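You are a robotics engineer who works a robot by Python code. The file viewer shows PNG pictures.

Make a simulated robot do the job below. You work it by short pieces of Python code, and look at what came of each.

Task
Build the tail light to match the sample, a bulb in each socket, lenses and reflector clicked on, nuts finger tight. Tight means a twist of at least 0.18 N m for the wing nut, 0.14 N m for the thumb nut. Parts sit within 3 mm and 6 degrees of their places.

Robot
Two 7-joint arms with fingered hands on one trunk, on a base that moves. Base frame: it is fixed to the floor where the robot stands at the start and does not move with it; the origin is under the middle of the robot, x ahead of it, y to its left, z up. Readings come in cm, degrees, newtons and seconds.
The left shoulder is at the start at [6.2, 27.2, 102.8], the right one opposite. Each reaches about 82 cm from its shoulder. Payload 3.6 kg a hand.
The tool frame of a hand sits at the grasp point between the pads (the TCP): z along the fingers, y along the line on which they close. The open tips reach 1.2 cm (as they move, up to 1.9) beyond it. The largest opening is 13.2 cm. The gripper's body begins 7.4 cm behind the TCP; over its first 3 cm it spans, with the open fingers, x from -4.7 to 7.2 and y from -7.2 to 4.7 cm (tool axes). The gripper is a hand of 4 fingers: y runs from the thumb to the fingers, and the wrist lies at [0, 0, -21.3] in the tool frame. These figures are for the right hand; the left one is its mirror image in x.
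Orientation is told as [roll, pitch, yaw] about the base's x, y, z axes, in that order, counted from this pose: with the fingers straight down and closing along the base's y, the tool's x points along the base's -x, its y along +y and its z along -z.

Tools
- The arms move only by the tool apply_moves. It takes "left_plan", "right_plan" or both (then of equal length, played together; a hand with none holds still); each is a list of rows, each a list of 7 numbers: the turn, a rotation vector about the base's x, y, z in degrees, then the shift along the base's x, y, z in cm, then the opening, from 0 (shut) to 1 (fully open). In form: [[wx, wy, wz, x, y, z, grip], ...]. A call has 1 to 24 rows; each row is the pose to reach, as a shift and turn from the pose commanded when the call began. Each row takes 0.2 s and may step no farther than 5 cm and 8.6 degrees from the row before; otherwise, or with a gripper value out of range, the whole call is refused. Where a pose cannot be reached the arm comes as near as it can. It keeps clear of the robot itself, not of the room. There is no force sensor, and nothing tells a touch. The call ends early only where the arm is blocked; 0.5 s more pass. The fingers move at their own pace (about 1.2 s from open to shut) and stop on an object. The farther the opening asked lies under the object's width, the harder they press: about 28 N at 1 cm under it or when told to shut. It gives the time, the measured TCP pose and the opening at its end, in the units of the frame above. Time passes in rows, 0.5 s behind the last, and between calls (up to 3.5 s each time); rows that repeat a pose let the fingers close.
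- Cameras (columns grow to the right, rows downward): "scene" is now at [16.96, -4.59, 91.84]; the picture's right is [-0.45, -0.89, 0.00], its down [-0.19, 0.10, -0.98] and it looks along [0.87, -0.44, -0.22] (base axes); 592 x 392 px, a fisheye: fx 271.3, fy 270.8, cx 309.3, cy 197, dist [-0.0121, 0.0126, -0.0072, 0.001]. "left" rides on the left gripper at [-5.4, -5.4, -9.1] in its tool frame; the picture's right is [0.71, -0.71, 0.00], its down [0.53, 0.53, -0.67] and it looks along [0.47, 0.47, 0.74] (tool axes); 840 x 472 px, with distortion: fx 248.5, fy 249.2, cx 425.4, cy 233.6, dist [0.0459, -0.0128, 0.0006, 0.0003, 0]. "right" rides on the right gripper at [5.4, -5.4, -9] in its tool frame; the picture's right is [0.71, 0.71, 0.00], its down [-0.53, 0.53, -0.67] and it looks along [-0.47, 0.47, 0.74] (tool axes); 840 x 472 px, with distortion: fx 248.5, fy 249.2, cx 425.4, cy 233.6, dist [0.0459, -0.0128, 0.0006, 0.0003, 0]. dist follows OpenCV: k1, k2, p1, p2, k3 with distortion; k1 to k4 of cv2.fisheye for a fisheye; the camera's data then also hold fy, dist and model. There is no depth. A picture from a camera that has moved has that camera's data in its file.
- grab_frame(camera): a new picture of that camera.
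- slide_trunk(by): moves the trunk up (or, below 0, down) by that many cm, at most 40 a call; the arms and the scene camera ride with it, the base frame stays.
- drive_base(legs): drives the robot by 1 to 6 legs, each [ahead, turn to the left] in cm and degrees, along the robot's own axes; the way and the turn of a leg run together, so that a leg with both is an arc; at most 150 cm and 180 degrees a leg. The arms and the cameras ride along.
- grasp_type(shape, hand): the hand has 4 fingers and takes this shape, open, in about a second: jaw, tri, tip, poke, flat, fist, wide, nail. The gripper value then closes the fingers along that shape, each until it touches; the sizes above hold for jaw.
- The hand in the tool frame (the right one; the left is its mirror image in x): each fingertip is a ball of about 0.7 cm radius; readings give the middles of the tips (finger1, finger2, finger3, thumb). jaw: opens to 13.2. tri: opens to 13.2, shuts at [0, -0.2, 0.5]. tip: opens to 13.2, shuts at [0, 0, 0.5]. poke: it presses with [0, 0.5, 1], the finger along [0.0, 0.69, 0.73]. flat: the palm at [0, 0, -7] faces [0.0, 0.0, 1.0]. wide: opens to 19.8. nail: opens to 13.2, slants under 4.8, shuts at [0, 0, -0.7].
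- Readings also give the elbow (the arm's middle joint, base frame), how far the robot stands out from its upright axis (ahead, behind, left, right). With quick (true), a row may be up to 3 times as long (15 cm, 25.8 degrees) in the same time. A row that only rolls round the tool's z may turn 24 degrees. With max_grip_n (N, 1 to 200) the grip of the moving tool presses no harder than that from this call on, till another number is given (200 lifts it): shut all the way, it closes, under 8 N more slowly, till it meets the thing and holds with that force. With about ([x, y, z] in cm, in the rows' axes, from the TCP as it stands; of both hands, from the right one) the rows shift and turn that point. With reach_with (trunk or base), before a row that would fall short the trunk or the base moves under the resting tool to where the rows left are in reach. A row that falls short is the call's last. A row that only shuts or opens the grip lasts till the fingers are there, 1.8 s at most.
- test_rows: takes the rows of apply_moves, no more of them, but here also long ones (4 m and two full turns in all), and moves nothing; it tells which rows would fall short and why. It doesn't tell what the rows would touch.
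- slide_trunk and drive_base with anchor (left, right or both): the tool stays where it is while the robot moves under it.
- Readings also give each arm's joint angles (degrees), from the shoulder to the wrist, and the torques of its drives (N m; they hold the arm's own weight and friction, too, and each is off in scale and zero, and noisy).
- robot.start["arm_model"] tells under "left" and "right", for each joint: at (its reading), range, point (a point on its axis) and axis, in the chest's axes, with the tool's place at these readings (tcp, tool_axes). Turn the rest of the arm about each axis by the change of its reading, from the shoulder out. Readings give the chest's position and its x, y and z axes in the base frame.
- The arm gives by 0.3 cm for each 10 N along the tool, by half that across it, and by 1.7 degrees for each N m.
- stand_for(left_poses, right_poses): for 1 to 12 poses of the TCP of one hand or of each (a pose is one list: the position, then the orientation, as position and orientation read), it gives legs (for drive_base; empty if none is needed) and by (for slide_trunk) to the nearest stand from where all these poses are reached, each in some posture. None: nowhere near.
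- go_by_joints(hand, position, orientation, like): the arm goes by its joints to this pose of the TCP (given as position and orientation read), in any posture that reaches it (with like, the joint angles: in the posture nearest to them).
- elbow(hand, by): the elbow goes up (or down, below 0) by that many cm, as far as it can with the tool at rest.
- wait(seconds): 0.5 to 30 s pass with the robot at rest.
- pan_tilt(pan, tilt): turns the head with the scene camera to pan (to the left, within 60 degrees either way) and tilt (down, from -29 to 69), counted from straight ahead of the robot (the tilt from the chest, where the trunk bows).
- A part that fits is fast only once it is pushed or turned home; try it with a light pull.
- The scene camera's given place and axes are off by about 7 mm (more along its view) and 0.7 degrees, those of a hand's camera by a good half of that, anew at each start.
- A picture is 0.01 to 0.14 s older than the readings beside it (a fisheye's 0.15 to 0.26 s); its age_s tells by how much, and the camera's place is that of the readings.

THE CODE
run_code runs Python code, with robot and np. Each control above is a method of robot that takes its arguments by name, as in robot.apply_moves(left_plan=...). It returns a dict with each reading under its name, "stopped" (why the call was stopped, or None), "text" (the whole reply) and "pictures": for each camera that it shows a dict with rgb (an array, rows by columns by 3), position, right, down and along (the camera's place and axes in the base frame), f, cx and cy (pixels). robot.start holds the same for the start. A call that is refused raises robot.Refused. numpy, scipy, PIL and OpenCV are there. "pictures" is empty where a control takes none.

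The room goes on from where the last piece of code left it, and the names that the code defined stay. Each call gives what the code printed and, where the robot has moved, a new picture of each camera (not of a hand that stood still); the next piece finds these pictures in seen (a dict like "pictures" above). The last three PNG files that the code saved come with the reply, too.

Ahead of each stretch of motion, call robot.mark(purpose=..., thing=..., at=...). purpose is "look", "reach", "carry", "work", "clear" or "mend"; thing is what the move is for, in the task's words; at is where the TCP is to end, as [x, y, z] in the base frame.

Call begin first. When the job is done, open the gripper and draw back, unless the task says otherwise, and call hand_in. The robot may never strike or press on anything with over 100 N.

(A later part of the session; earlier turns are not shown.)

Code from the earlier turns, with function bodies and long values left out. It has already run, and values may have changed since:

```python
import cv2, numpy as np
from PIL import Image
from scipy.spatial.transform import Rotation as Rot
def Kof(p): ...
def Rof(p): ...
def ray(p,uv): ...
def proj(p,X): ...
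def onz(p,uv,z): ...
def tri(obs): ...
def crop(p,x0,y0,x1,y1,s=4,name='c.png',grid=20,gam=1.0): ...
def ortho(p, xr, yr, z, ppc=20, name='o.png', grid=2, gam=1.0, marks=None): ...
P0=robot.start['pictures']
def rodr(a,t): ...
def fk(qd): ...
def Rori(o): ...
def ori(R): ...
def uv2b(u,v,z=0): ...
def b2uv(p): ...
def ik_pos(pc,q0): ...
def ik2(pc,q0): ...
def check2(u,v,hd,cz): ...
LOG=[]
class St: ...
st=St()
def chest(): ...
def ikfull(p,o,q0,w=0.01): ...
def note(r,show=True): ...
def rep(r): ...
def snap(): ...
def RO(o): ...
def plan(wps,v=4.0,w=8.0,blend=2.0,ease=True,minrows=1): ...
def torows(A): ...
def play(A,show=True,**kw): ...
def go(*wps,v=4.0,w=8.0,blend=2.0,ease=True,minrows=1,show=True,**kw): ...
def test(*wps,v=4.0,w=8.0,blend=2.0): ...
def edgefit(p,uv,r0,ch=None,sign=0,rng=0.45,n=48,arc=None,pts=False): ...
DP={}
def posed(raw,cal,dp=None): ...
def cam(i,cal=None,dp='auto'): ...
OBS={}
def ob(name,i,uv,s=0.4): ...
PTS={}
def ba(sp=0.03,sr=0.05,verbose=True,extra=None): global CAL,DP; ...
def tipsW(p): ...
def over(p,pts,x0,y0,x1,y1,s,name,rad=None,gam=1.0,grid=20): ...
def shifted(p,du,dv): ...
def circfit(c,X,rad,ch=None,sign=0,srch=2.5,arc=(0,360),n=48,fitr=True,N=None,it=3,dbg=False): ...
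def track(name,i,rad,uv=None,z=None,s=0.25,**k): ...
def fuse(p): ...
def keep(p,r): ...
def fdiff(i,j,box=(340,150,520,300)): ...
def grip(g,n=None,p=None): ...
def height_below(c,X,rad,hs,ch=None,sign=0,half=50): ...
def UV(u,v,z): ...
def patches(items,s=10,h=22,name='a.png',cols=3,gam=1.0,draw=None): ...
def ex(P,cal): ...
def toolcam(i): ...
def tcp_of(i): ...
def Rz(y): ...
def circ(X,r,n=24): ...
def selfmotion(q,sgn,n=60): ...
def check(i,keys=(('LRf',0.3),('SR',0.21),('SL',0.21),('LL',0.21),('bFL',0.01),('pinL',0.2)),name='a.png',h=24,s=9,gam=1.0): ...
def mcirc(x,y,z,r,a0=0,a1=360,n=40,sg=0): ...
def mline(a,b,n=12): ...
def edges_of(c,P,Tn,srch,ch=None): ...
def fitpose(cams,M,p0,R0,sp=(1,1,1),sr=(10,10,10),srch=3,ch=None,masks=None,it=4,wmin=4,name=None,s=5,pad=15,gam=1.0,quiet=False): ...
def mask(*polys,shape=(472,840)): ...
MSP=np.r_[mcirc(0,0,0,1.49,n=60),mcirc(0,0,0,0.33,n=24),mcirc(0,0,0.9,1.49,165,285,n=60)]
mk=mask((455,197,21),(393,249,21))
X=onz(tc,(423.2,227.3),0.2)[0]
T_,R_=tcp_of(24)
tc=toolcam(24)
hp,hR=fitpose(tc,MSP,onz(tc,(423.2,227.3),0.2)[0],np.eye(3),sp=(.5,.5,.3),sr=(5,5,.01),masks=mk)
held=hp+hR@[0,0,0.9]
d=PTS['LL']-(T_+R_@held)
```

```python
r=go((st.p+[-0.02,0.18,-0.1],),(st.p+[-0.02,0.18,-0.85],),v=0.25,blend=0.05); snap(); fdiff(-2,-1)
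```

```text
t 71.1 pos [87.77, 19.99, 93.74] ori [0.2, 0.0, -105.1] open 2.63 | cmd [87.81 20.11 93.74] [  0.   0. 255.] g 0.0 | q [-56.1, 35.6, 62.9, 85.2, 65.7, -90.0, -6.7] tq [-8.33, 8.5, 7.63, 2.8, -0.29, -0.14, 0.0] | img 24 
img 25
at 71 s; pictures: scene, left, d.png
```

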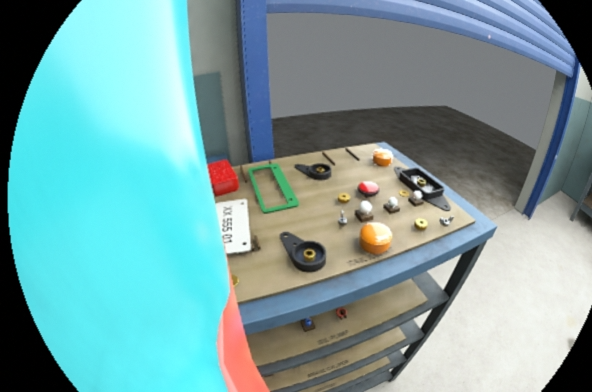

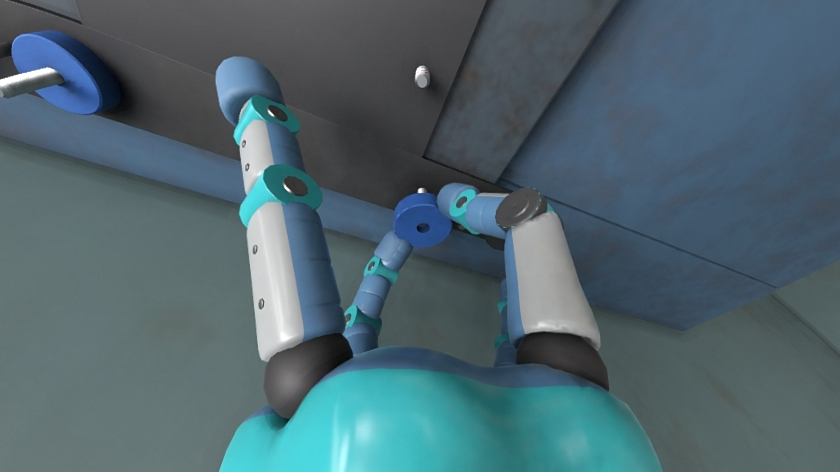

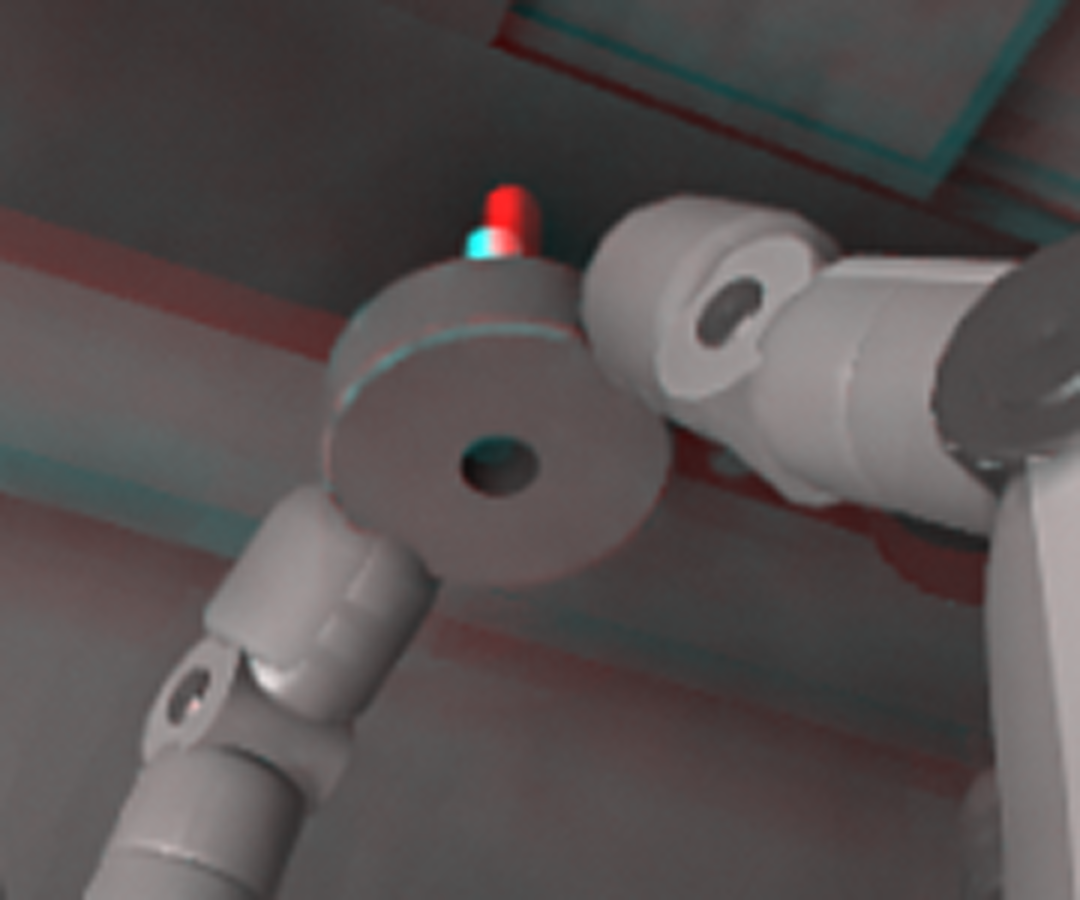

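```python
r=go((st.p+[-0.05,-0.08,-0.6],),(st.p*[1,1,0]+[-0.05,-0.08,91.55],),v=0.5,blend=0.1); snap(); fdiff(-2,-1)
```

```text
t 72.6 pos [87.79, 20.03, 91.45] ori [0.1, 0.0, -105.1] open 2.63 | cmd [87.76 20.03 91.55] [  0.   0. 255.] g 0.0 | q [-54.4, 35.0, 60.9, 83.2, 64.2, -87.8, -7.6] tq [-7.3, 9.07, 7.72, 2.83, -0.1, 0.1, -0.08] | img 25 
img 26
at 73 s; pictures: scene, left, d.png
```

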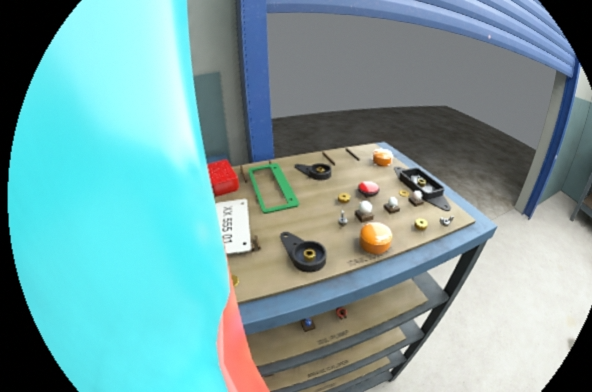

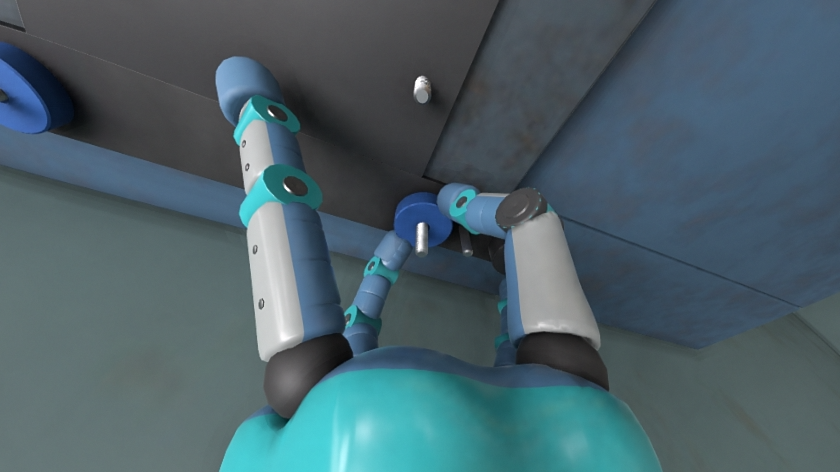

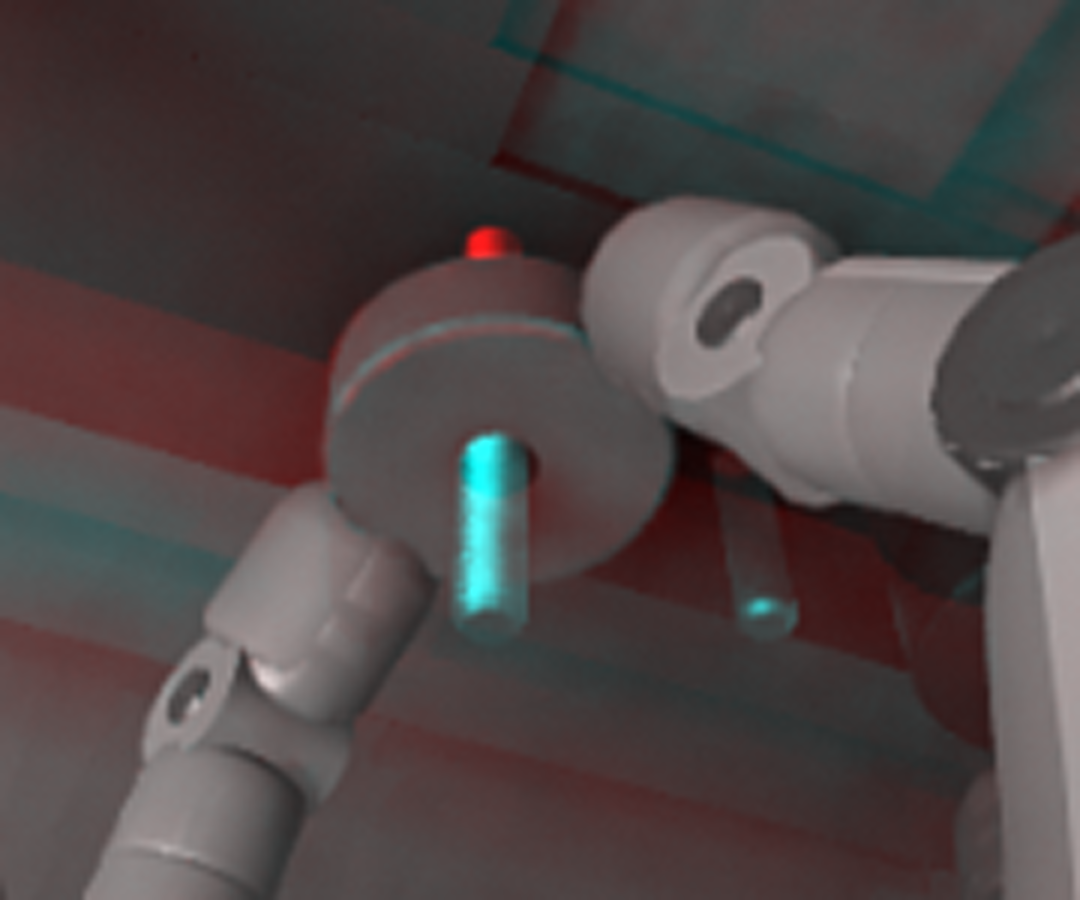

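```python
robot.mark(purpose='clear',thing='second spacer',at=[87.8,20,98])
r=go((None,None,0.31),show=False)
r=robot.slide_trunk(by=6.5); st.p=st.p+[0,0,6.5]; note(r); snap()
test((UV(84,0,99),240),([76,-12,98.5],225),v=4.5,blend=4)
crop(LOG[-1],300,60,560,280,4,'a.png')
```

```text
t 75.5 pos [87.74, 20.07, 97.85] ori [0.1, 0.0, -105.1] open 4.18 | cmd [87.76 20.03 98.05] [  0.   0. 255.] g 0.31 | q [-56.7, 36.3, 58.5, 83.3, 66.8, -85.3, -6.3] tq [-8.24, 9.24, 8.64, 3.29, 0.12, -0.09, 0.0] | img 26 
img 27
9 every row is in reach
left fingertips at the last pose, as now bent (base frame): [[69.2, -18.7, 99.3], [77.9, -13.9, 97.9], [82.7, -5.2, 99.2], [74.1, -10.0, 97.9]]
at 75 s; pictures: scene, right, left, a.png
```

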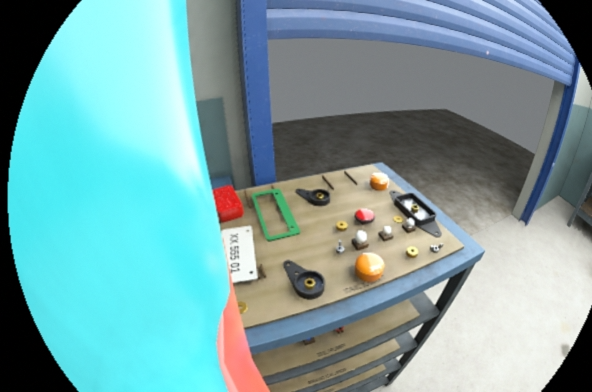

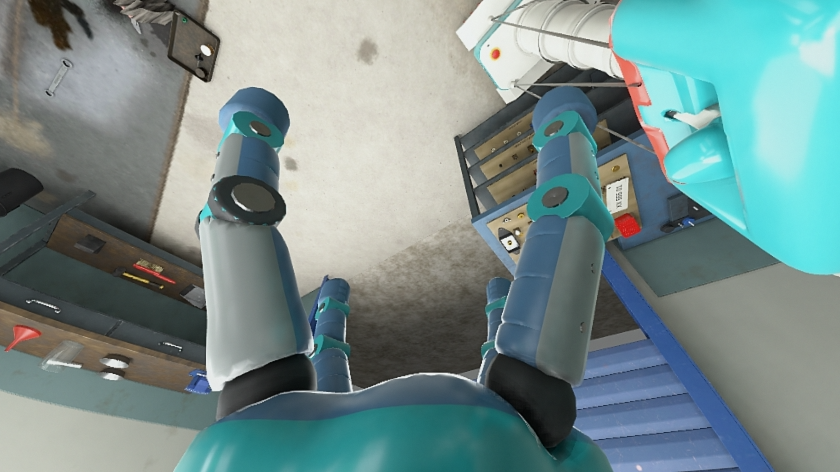

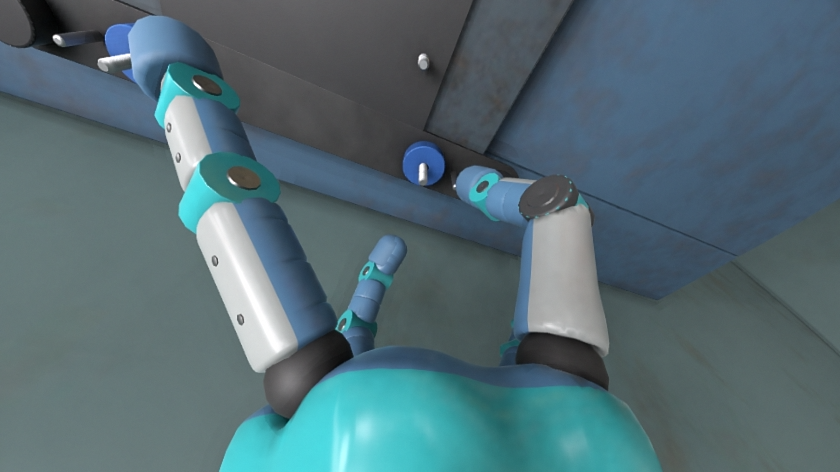

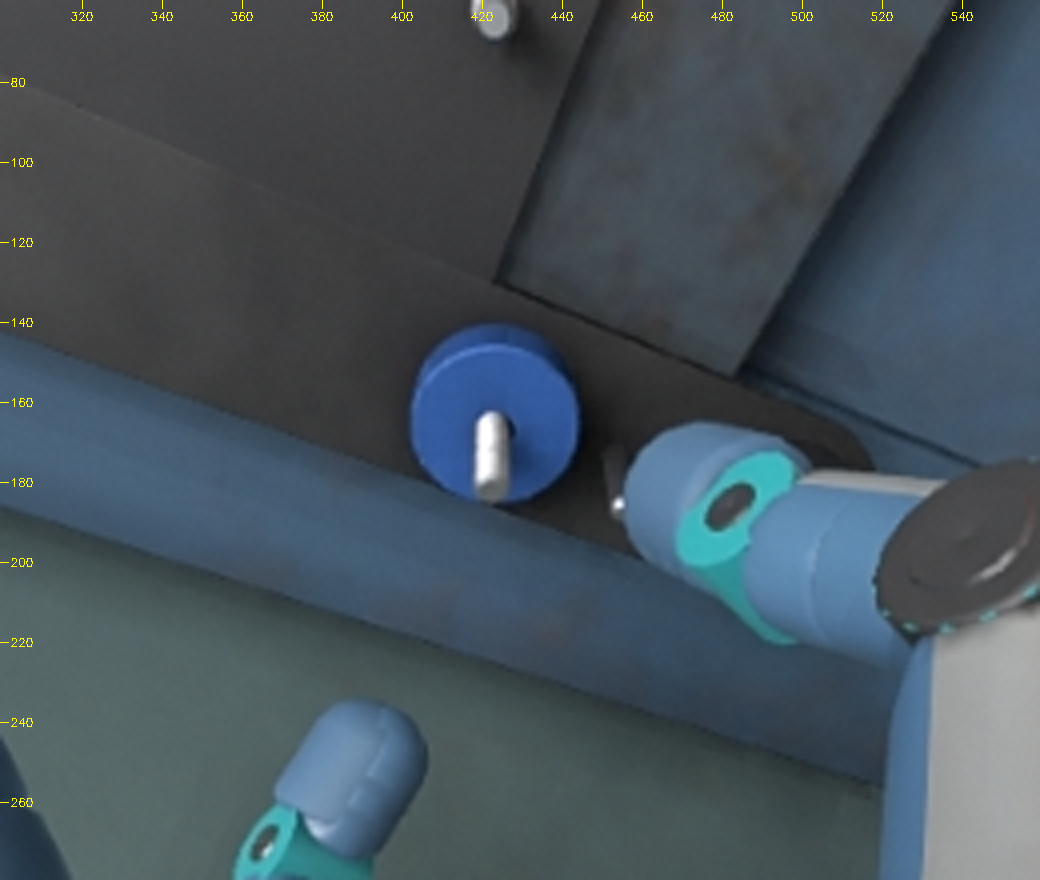

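```python
st.p=st.p+[0,0,-0.1]
robot.mark(purpose='reach',thing='number plate',at=[69.5,-15.5,97])
W=((UV(82,-2,99),222),([73,-10,98.5],165,0.7),([69.5,-15.5,97],135))
test(*W,v=4.5,blend=4)
r=go(*W,v=4.5,blend=4)
r=robot.grasp_type(shape='jaw',hand='left'); st.g=1.0; note(r); snap()
crop(LOG[-1],180,40,660,330,3,'a.png')
```

```text
16 every row is in reach
left fingertips at the last pose, as now bent (base frame): [[62.7, -8.7, 97.9], [67.6, -17.4, 96.5], [76.2, -22.2, 97.8], [71.4, -13.5, 96.5]]
t 79.0 pos [69.56, -15.54, 97.1] ori [-0.2, 0.0, 134.8] open 9.09 | cmd [ 69.5 -15.5  97. ] [  0.   0. 135.] g 0.7 | q [-36.0, 49.2, 11.9, 136.6, 49.8, -94.7, -44.0] tq [-1.14, 7.81, 5.55, 4.16, -0.07, 0.11, -0.02] | img 27 
t 79.9 pos [69.58, -15.53, 97.1] ori [-0.2, 0.0, 134.9] open 13.17 | cmd [ 69.5 -15.5  97. ] [  0.   0. 135.] g 1.0 | q [-36.0, 49.2, 12.0, 136.5, 49.8, -94.7, -44.0] tq [-1.79, 7.51, 5.78, 4.52, -0.01, 0.01, -0.02] | img 27 
img 28
at 80 s; pictures: scene, left, a.png
```

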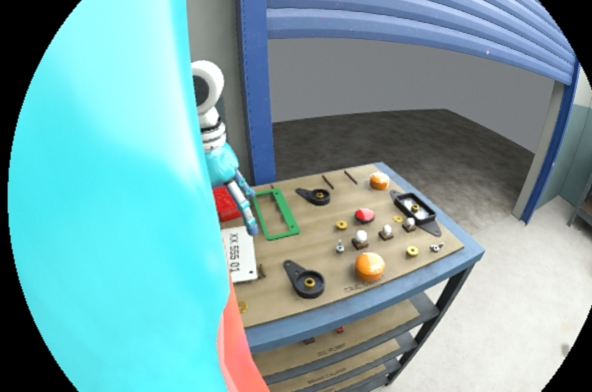

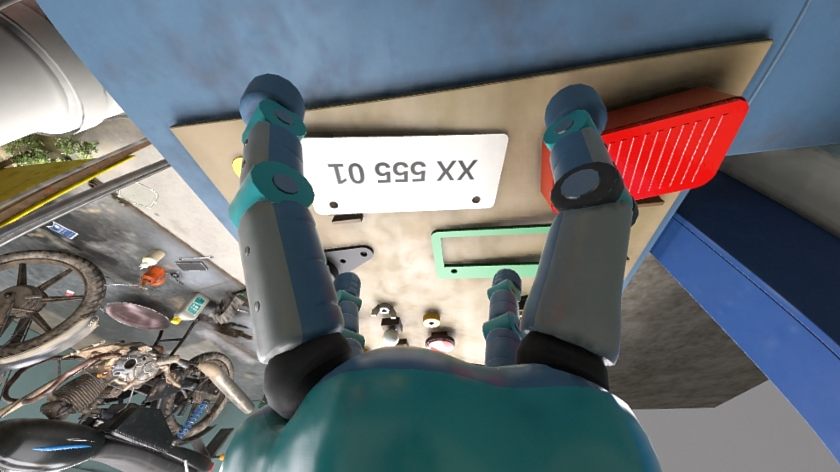

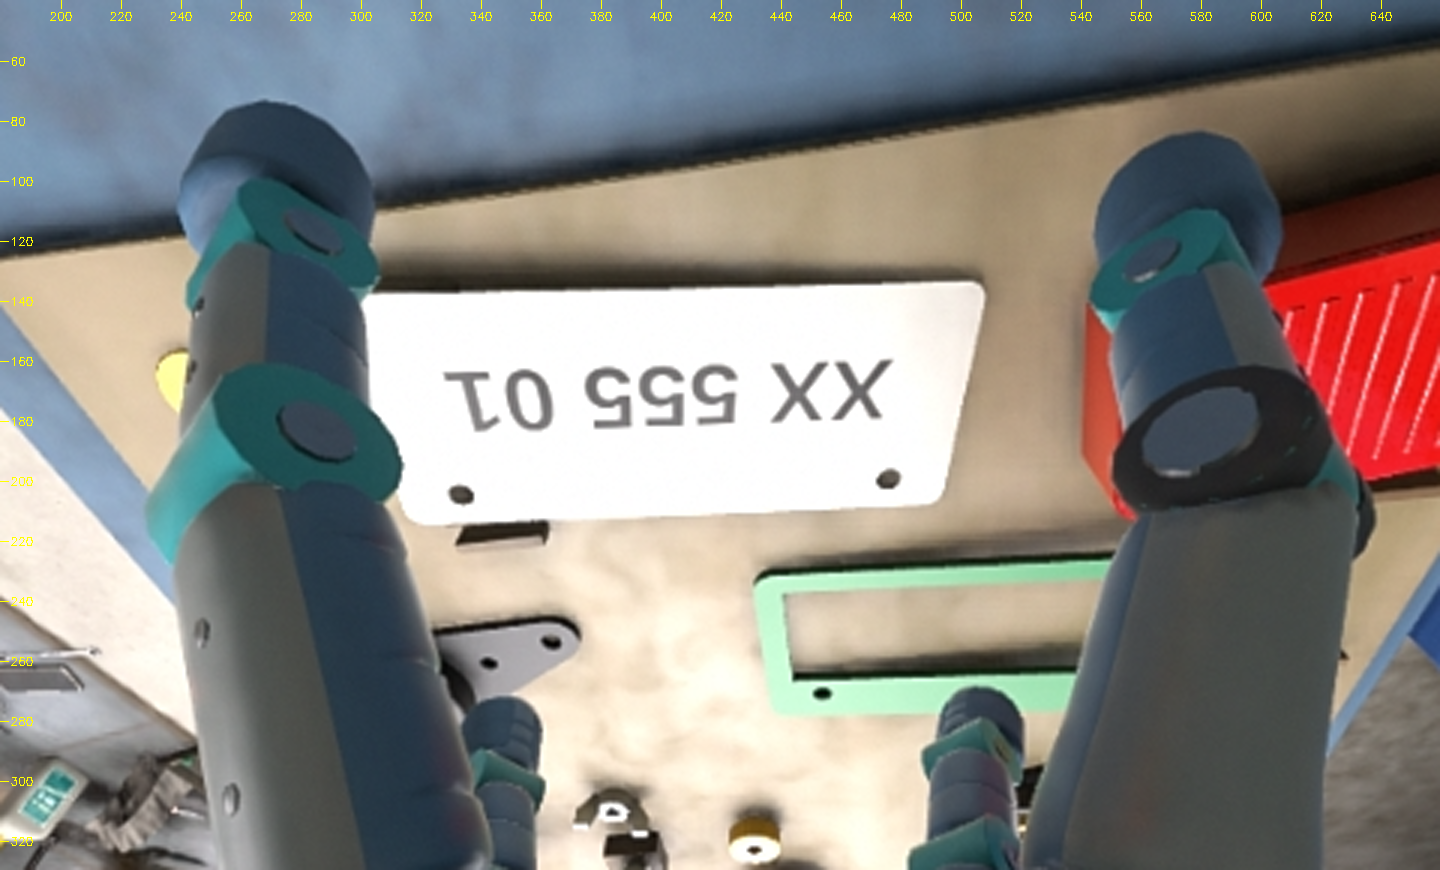

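```python
patches([(19,(781,270)),(20,(804,293)),(22,(774,264)),(28,(333,204)),(28,(476,199)),(28,(453,270))],name='a.png',h=24,s=9)
crop(seen['scene'],215,215,285,300,10,'b.png',grid=10)
crop(P0['scene'],205,135,325,175,10,'c.png',grid=10,gam=0.7)
```

```text
at 80 s; pictures: a.png, b.png, c.png
```

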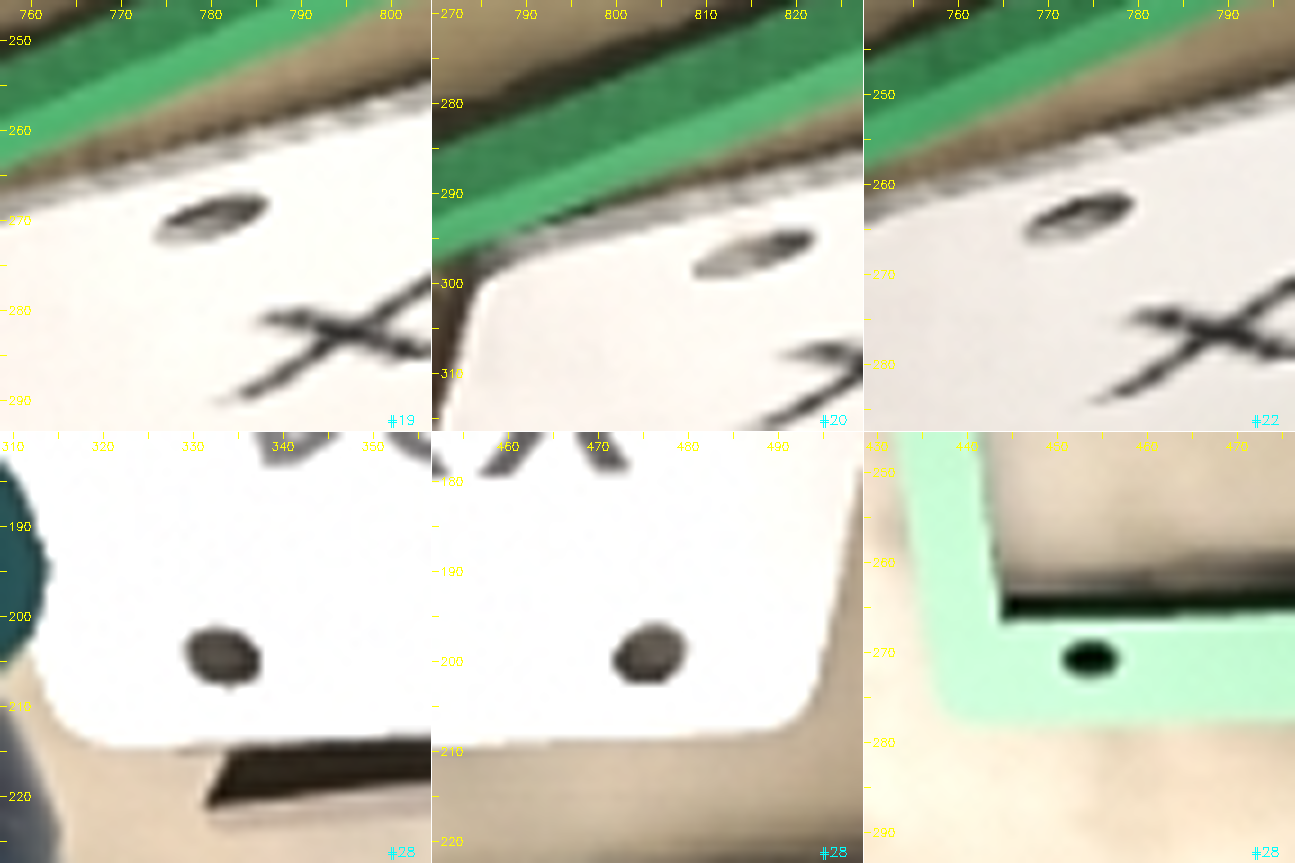

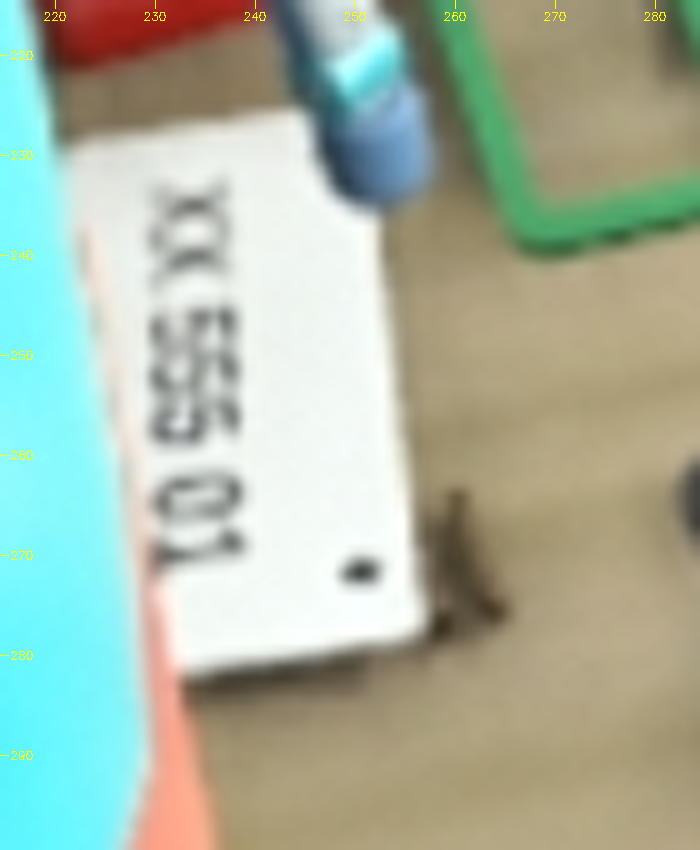

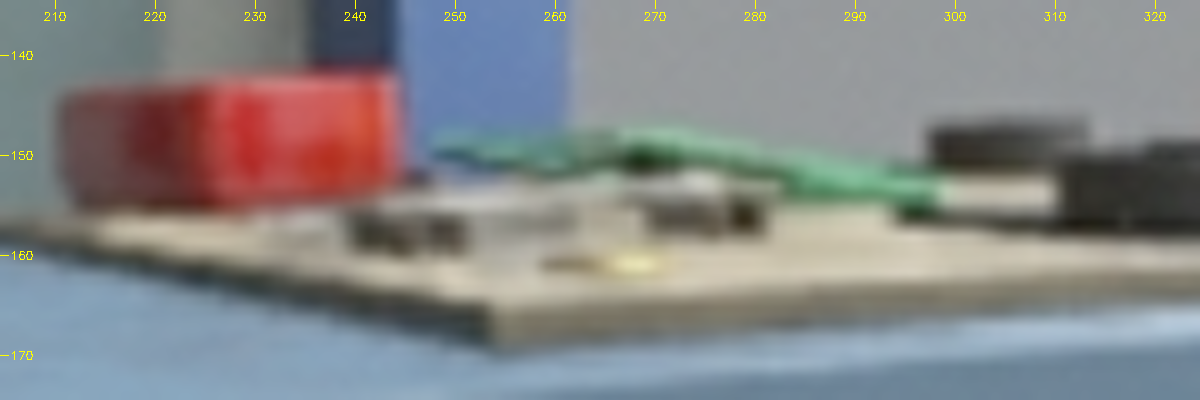

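```python
for i,uv in((19,(779.9,269.7)),(20,(815.3,296.7)),(22,(773.3,263.7)),(28,(475.8,199.2))): ob('plF',i,uv,0.4)
ob('frN',28,(453.6,270.7),0.3)
for i,uv in((19,(830,181)),(22,(819,176))): track('frN',i,0.33,uv=uv,sign=1,s=0.4)
for i,uv in((19,(615,283)),(20,(636,311)),(22,(611,277))): track('frF',i,0.33,uv=uv,sign=1,s=0.4,srch=1.5)
for i in (19,20,22):
    if i==22: OBS['sp2'].pop(22,None)
ob('sBn',19,(539,141),1); OBS['sBn'].pop(19)
ob('bFL',28,(771,41),1.0)
ba(0.06,0.09,verbose=['plF','frN','frF','sp2','LR','LL','SR','SL','bFL'],extra=ex); print(DP[28])
c=cam(28)
for z in (89.0,89.3,89.5,89.7): X=onz(c,(333.4,204.4),z)[0]; print(z,X,np.linalg.norm(X-PTS['plF']))
ortho(c,(58,82),(-26,-8),89.3,45,'a.png',1)
```

```text
frN 19 [828.08 181.31] [ 72.25 -27.73  89.18] r 0.331 e 0.21
frN 22 [818.18 175.29] [ 72.37 -27.94  89.18] r 0.329 e 0.19
frF 19 [614.74 282.61] [ 83.88 -26.42  90.07] r 0.319 e 0.17
frF 20 [636.26 312.1 ] [ 83.85 -26.3   90.07] r 0.342 e 0.22
frF 22 [610.49 276.45] [ 83.92 -26.64  90.07] r 0.332 e 0.19
CAL [-0.23 -0.09 -0.58 -0.24 -0.03 -0.03] sd [0.05 0.07 0.06 0.11 0.11 0.08] cost 36.7
sp2       [ 90.45 -41.16  89.76] uv [ 84.12 -52.91] sd [0.06 0.05 0.08] [(0, 0.1), (1, 0.1), (3, 0.2), (4, 0.1), (5, 0.1), (6, 0.1), (18, 0.2), (19, 0.1), (20, 0.1)]
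frF       [ 83.86 -26.48  90.08] uv [ 79.56 -37.47] sd [0.04 0.05 0.08] [(0, 0.1), (1, 0.1), (3, 0.2), (4, 0.0), (18, 0.3), (19, 0.1), (20, 0.2), (22, 0.2)]
frN       [ 72.34 -27.95  89.3 ] uv [ 67.94 -37.4 ] sd [0.04 0.05 0.08] [(1, 0.0), (3, 0.0), (19, 0.1), (22, 0.1), (28, 0.1)]
LR        [90.17  3.9  93.25] uv [89.88 -8.22] sd [0.07 0.05 0.08] [(10, 0.2), (11, 0.1), (16, 0.2), (17, 0.3), (23, 0.1), (24, 0.2)]
LL        [88.02 19.7  93.24] uv [89.86  7.73] sd [0.06 0.07 0.08] [(10, 0.6), (11, 0.1), (12, 0.1), (13, 0.3), (14, 0.2), (23, 0.4)]
SR        [84.34  5.34 91.75] uv [84.3  -6.01] sd [0.06 0.05 0.08] [(9, 0.2), (10, 0.4), (11, 0.3), (12, 0.3), (13, 0.5), (14, 0.1), (16, 0.4)]
SL        [82.8  16.8  91.75] uv [84.31  5.55] sd [0.05 0.06 0.08] [(9, 0.1), (10, 0.4), (11, 0.2), (12, 0.4), (13, 0.4), (14, 0.0), (23, 0.1), (24, 0.2)]
bFL       [88.46 -8.91 88.83] uv [ 86.47 -20.69] sd [0.08 0.05 0.04] [(9, 0.2), (10, 0.1), (11, 0.1), (13, 0.4), (14, 0.1), (28, 0.4)]
plF       [ 73.52 -19.06  89.12] uv [ 70.3  -28.73] sd [0.05 0.06 0.09] [(19, 0.1), (20, 0.0), (22, 0.1), (28, 0.1)]
[ 0.01  0.03 -0.02 -0.03 -0.   -0.04]
89.0 [ 61.53 -19.64  89.  ] 12.0050605499907
89.3 [ 61.66 -19.43  89.3 ] 11.864726996885228
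89.5 [ 61.75 -19.29  89.5 ] 11.777371586372867
89.7 [ 61.84 -19.15  89.7 ] 11.695107005088554
at 80 s; pictures: a.png
```

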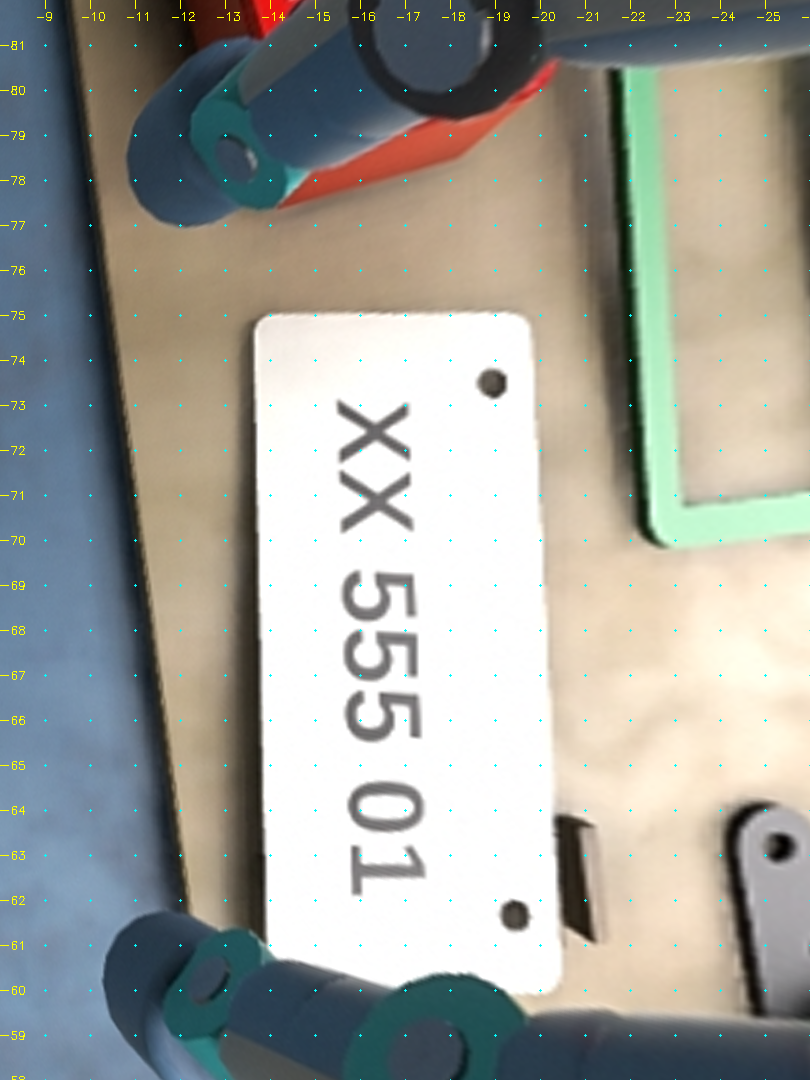

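```python
def onplane(c,uv,p,n):
    d=ray(c,uv); t=((np.array(p)-c['position'])@n)/(d@n); return c['position']+d*t[:,None]
def frame2(A,B):
    x=(B-A)/np.linalg.norm(B-A); y=np.cross([0,0,1.],x); y/=np.linalg.norm(y); return (A+B)/2,np.c_[x,y,np.cross(x,y)]
def rect(c,p,R,xr,yr,ppc=60,name='a.png',gam=1.0,z=0):
    W=int((xr[1]-xr[0])*ppc); H=int((yr[1]-yr[0])*ppc); X,Y=np.meshgrid(xr[0]+(np.arange(W)+.5)/ppc,yr[1]-(np.arange(H)+.5)/ppc)
    uv=proj(c,np.c_[X.ravel(),Y.ravel(),np.full(X.size,z)]@R.T+p).astype(np.float32); im=cv2.remap(c['rgb'],uv[:,0].reshape(H,W),uv[:,1].reshape(H,W),cv2.INTER_CUBIC)
    if gam!=1: im=(255*(im/255.)**gam).astype(np.uint8)
    for x in np.arange(np.ceil(xr[0]),xr[1]):
        cv2.putText(im,'%g'%x,(int((x-xr[0])*ppc)-6,14),0,0.4,(255,255,0),1)
        for y in np.arange(np.ceil(yr[0]),yr[1]): cv2.circle(im,(int((x-xr[0])*ppc),int((yr[1]-y)*ppc)),1,(255,0,255),-1)
    for y in np.arange(np.ceil(yr[0]),yr[1]): cv2.putText(im,'%g'%y,(2,int((yr[1]-y)*ppc)+4),0,0.4,(255,255,0),1)
    if name: Image.fromarray(im).save(name)
    return im
c=cam(28); plN=onz(c,(333.4,204.4),89.87)[0]; print(plN,np.linalg.norm(plN-PTS['plF']))
plp,plR=frame2(plN,PTS['plF']); print(plp,plR)
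rect(c,plp,plR,(-9,9),(-3,7),70,'a.png')
frp,frR=frame2(PTS['frN'],PTS['frF'])
a=rect(c,frp,frR,(-9,9),(-3,7),60,None); b=rect(cam(22),frp,frR,(-9,9),(-3,7),60,None); Image.fromarray(np.vstack([a,b])).save('b.png')
```

```text
[ 61.91 -19.04  89.87] 11.629265659516276
[ 67.72 -19.05  89.5 ] [[ 1.    0.    0.06]
 [-0.    1.   -0.  ]
 [-0.06 -0.    1.  ]]
at 80 s; pictures: a.png, b.png
```

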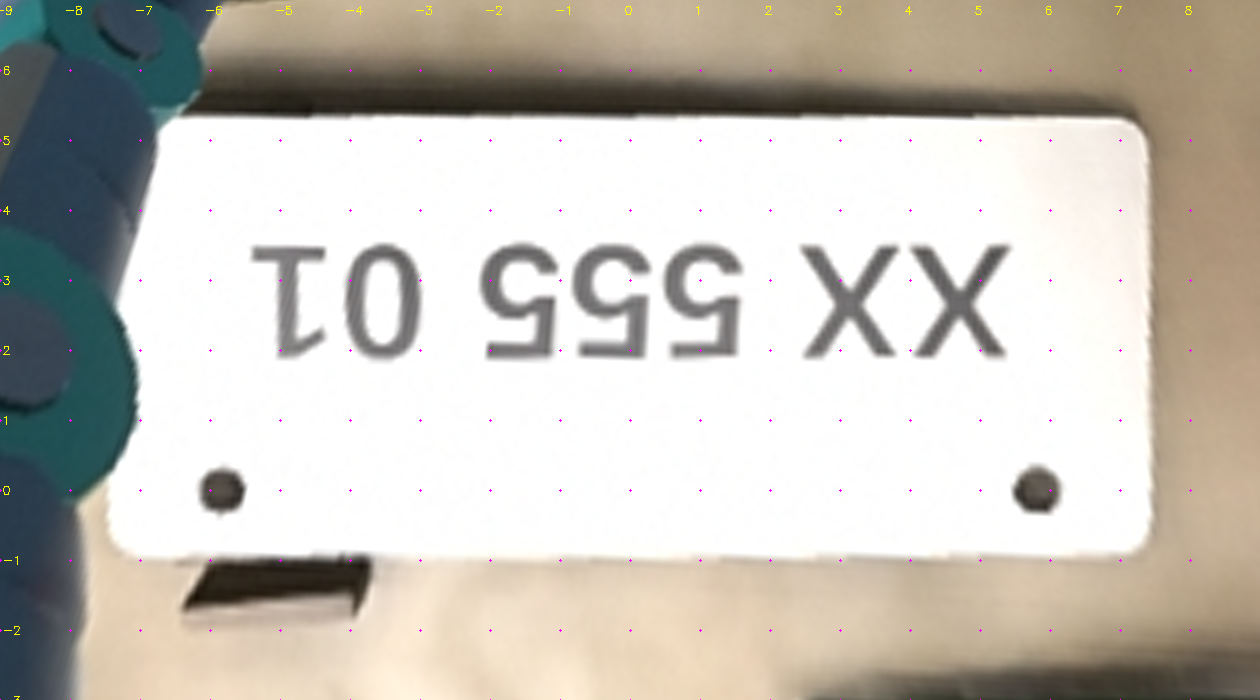

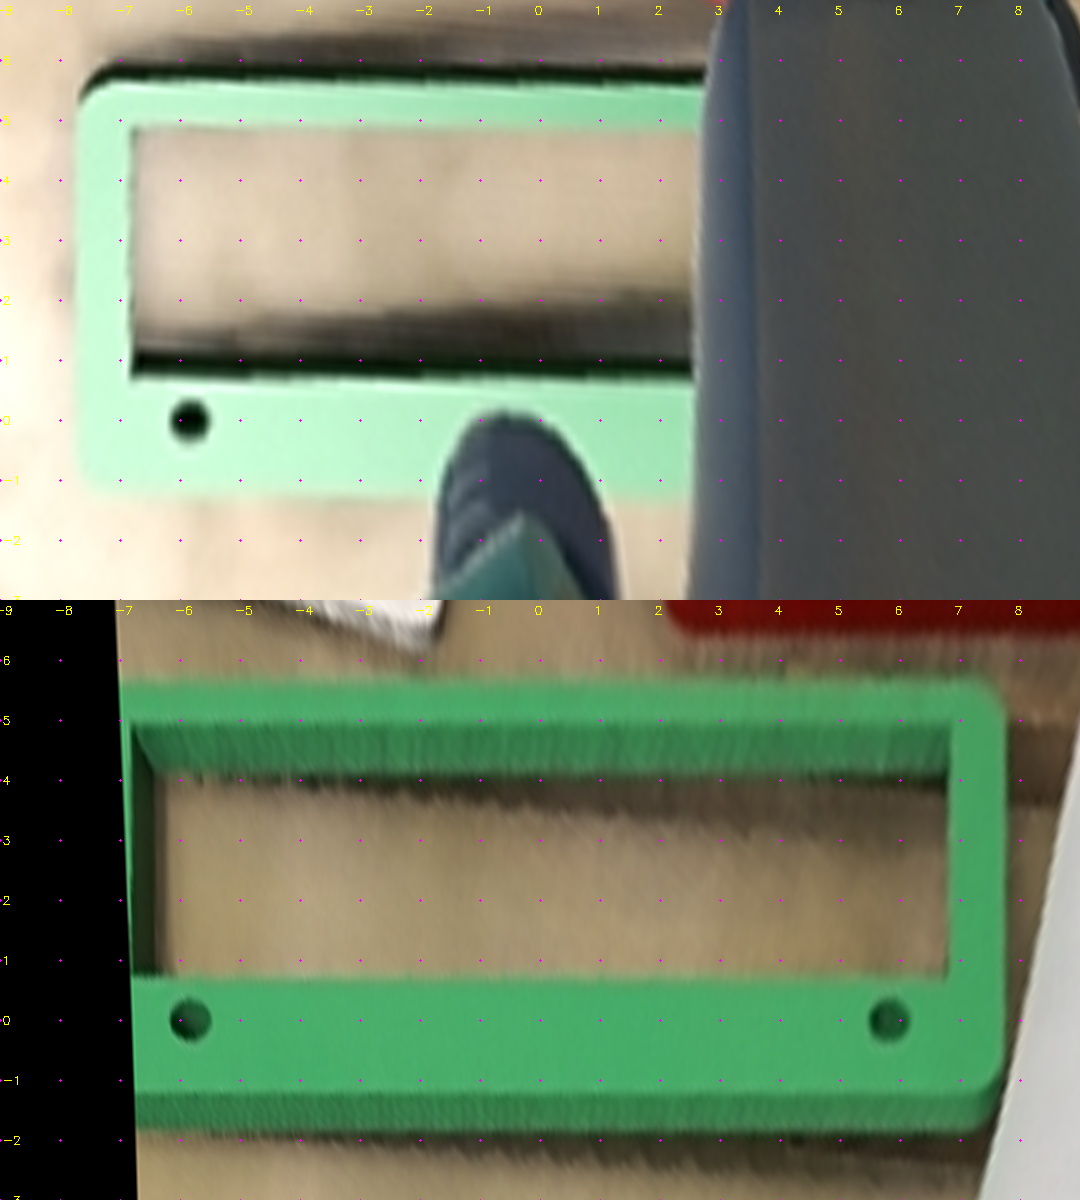

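```python
MPL=np.r_[mcirc(-5.81,0,0,0.33,n=20),mcirc(5.81,0,0,0.33,n=20),mline([-6.8,-.92,0],[6.8,-.92,0],30),mline([-6.8,5.29,0],[6.8,5.29,0],30),mline([7.43,-.4,0],[7.43,4.8,0],14),mline([-7.43,-.4,0],[-7.43,4.8,0],14)]
gp=plp+plR@[-1.2,2.19,0]; print(gp)
r=robot.grasp_type(shape='tip',hand='left'); st.g=1.0; note(r,False)
robot.mark(purpose='reach',thing='number plate',at=[gp[0],gp[1],90.1])
W=(([gp[0],gp[1],94.3],180,0.58),([gp[0],gp[1],92.3],180,0.58)); test(*W,v=1.5)
r=go(*W,v=1.5,blend=0.7); print(r['left_fingertips']); snap()
```

```text
[ 66.52 -16.85  89.57]
8 every row is in reach
left fingertips at the last pose, as now bent (base frame): [[57.1, -16.8, 93.0], [66.5, -24.1, 91.8], [75.7, -16.8, 92.9], [66.5, -9.5, 91.8]]
t 82.9 pos [66.65, -16.9, 92.33] ori [0.0, 0.0, 179.9] open 7.85 | cmd [ 66.52 -16.85  92.3 ] [  0.   0. 180.] g 0.58 | q [-31.6, 33.2, 6.3, 133.3, 34.6, -99.1, -6.7] tq [-1.41, 6.25, 4.79, 5.88, 0.08, 0.04, -0.08] | img 28 
[[-9.54, 0.05, -0.95], [0.01, 4.33, 0.57], [9.41, -0.01, -0.68], [-0.03, -4.69, 0.44]]
img 29
at 83 s; pictures: scene, left
```

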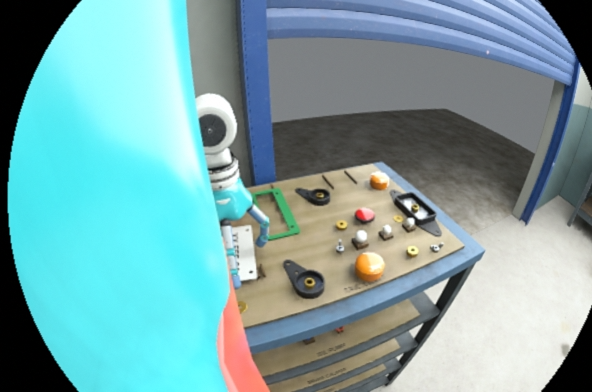

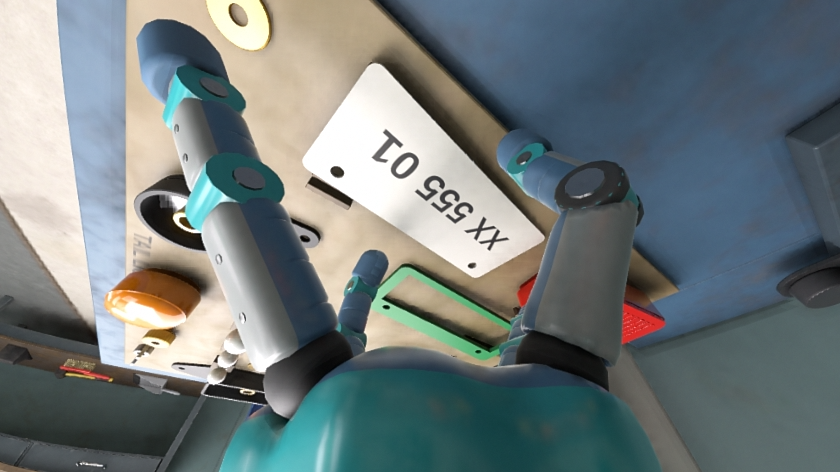

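```python
track('plF',29,0.33,sign=1); track('frN',29,0.33,sign=1); track('frF',29,0.33,sign=1,srch=1.8)
track('plN',29,0.33,uv=(337,172),z=89.87,sign=1); ob('plN',28,(333.4,204.4),0.25)
ba(0.06,0.09,verbose=['plF','plN','frN','frF'],extra=ex)
plp,plR=frame2(PTS['plN'],PTS['plF']); print(np.linalg.norm(PTS['plN']-PTS['plF']))
plp,plR=fitpose([cam(28),cam(29)],MPL,plp,plR,sp=(.2,.2,.2),sr=(2,2,2),name='a.png',s=2,srch=2.5)
gp=plp+plR@[-1.2,2.19,0]; print(gp,Rot.from_matrix(plR).as_euler('xyz',degrees=True),tcp_of(29)[0])
```

```text
plF 29 [471.65 265.12] [ 73.47 -19.1   89.12] r 0.311 e 0.00
frN 29 [385.92 306.66] [ 72.27 -27.99  89.3 ] r 0.321 e 0.09
frF 29 [477.77 351.14] [ 83.87 -26.63  90.08] r 0.329 e 0.20
plN 29 [336.82 171.63] [ 61.86 -19.05  89.87] r 0.335 e 0.10
CAL [-0.21 -0.1  -0.58 -0.23 -0.03 -0.  ] sd [0.05 0.07 0.05 0.1  0.1  0.07] cost 38.1
frF       [ 83.85 -26.5   90.1 ] uv [ 79.54 -37.5 ] sd [0.04 0.04 0.08] [(0, 0.1), (1, 0.1), (3, 0.1), (4, 0.0), (18, 0.3), (19, 0.1), (20, 0.2), (22, 0.2), (29, 0.2)]
frN       [ 72.34 -27.95  89.29] uv [ 67.94 -37.39] sd [0.04 0.05 0.08] [(1, 0.1), (3, 0.0), (19, 0.1), (22, 0.0), (28, 0.1), (29, 0.1)]
plF       [ 73.51 -19.05  89.11] uv [ 70.29 -28.72] sd [0.04 0.05 0.08] [(19, 0.1), (20, 0.1), (22, 0.1), (28, 0.2), (29, 0.0)]
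plN       [ 61.91 -19.02  89.86] uv [ 58.8  -27.15] sd [0.06 0.08 0.12] [(28, 0.0), (29, 0.0)]
11.626571342533659
fit p [67.711, -18.999, 89.53] dp [0.   0.04 0.04] drot [-1.   0.2 -0. ] sd [0.   0.01 0.01 0.17 0.09 0.06] n 249 inl 0.98
[ 66.52 -16.81  89.58] [-0.97  3.9  -0.22] [ 66.59 -16.85  92.32]
at 83 s; pictures: a.png
```

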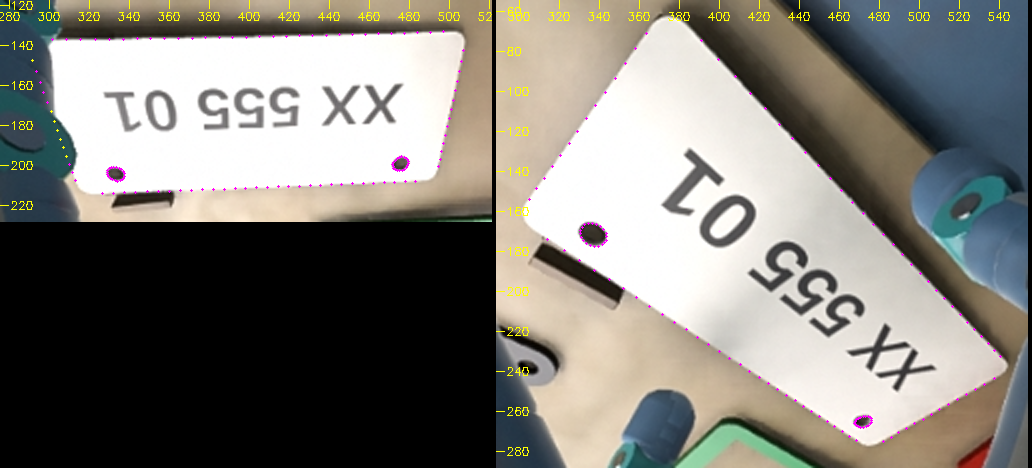

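```python
r=go(([66.48,-16.83,90.1],),v=0.7); print(r['left_fingertips'])
grip(0.39,10); snap()
robot.mark(purpose='carry',thing='number plate',at=UV(82.1,1,93).round(1).tolist())
r=go((st.p+[0,0,2.5],),v=0.7); print(r['left_fingertips']); snap()
crop(LOG[-2],240,40,600,340,3,'a.png')
```

```text
t 84.3 pos [66.42, -16.79, 90.07] ori [0.1, -0.1, 179.8] open 7.61 | cmd [ 66.48 -16.83  90.1 ] [  0.   0. 180.] g 0.58 | q [-31.9, 32.3, 4.1, 129.8, 32.3, -95.2, -7.9] tq [-1.25, 5.6, 4.42, 5.6, -0.02, 0.06, -0.03] | img 29 
[[-9.5, 0.08, -0.77], [0.02, 4.49, 0.45], [9.41, -0.01, -0.68], [-0.05, -4.49, 0.49]]
t 85.4 pos [66.46, -16.94, 90.24] ori [0.0, 0.0, 179.8] open 5.73 | cmd [ 66.48 -16.83  90.1 ] [  0.   0. 180.] g 0.39 | q [-31.9, 32.4, 4.1, 129.9, 32.4, -95.3, -7.9] tq [-1.22, 6.32, 4.21, 5.81, 0.11, 0.09, -0.01] | img 29 
[[-8.71, 0.01, -0.21], [-0.01, 3.48, 0.45], [8.5, 0.02, -0.16], [-0.01, -3.45, 0.51]]
img 30
t 86.7 pos [66.4, -16.9, 92.54] ori [0.1, -0.1, 179.8] open 5.16 | cmd [ 66.48 -16.83  92.6 ] [  0.   0. 180.] g 0.39 | q [-31.8, 33.5, 6.3, 133.9, 35.0, -99.2, -6.3] tq [-1.07, 6.64, 4.65, 5.49, 0.04, -0.02, -0.01] | img 30 
[[-9.66, -0.05, -1.04], [0.05, 3.23, 0.46], [9.56, -0.01, -0.9], [0.03, -3.29, 0.48]]
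img 31
at 87 s; pictures: scene, left, a.png
```

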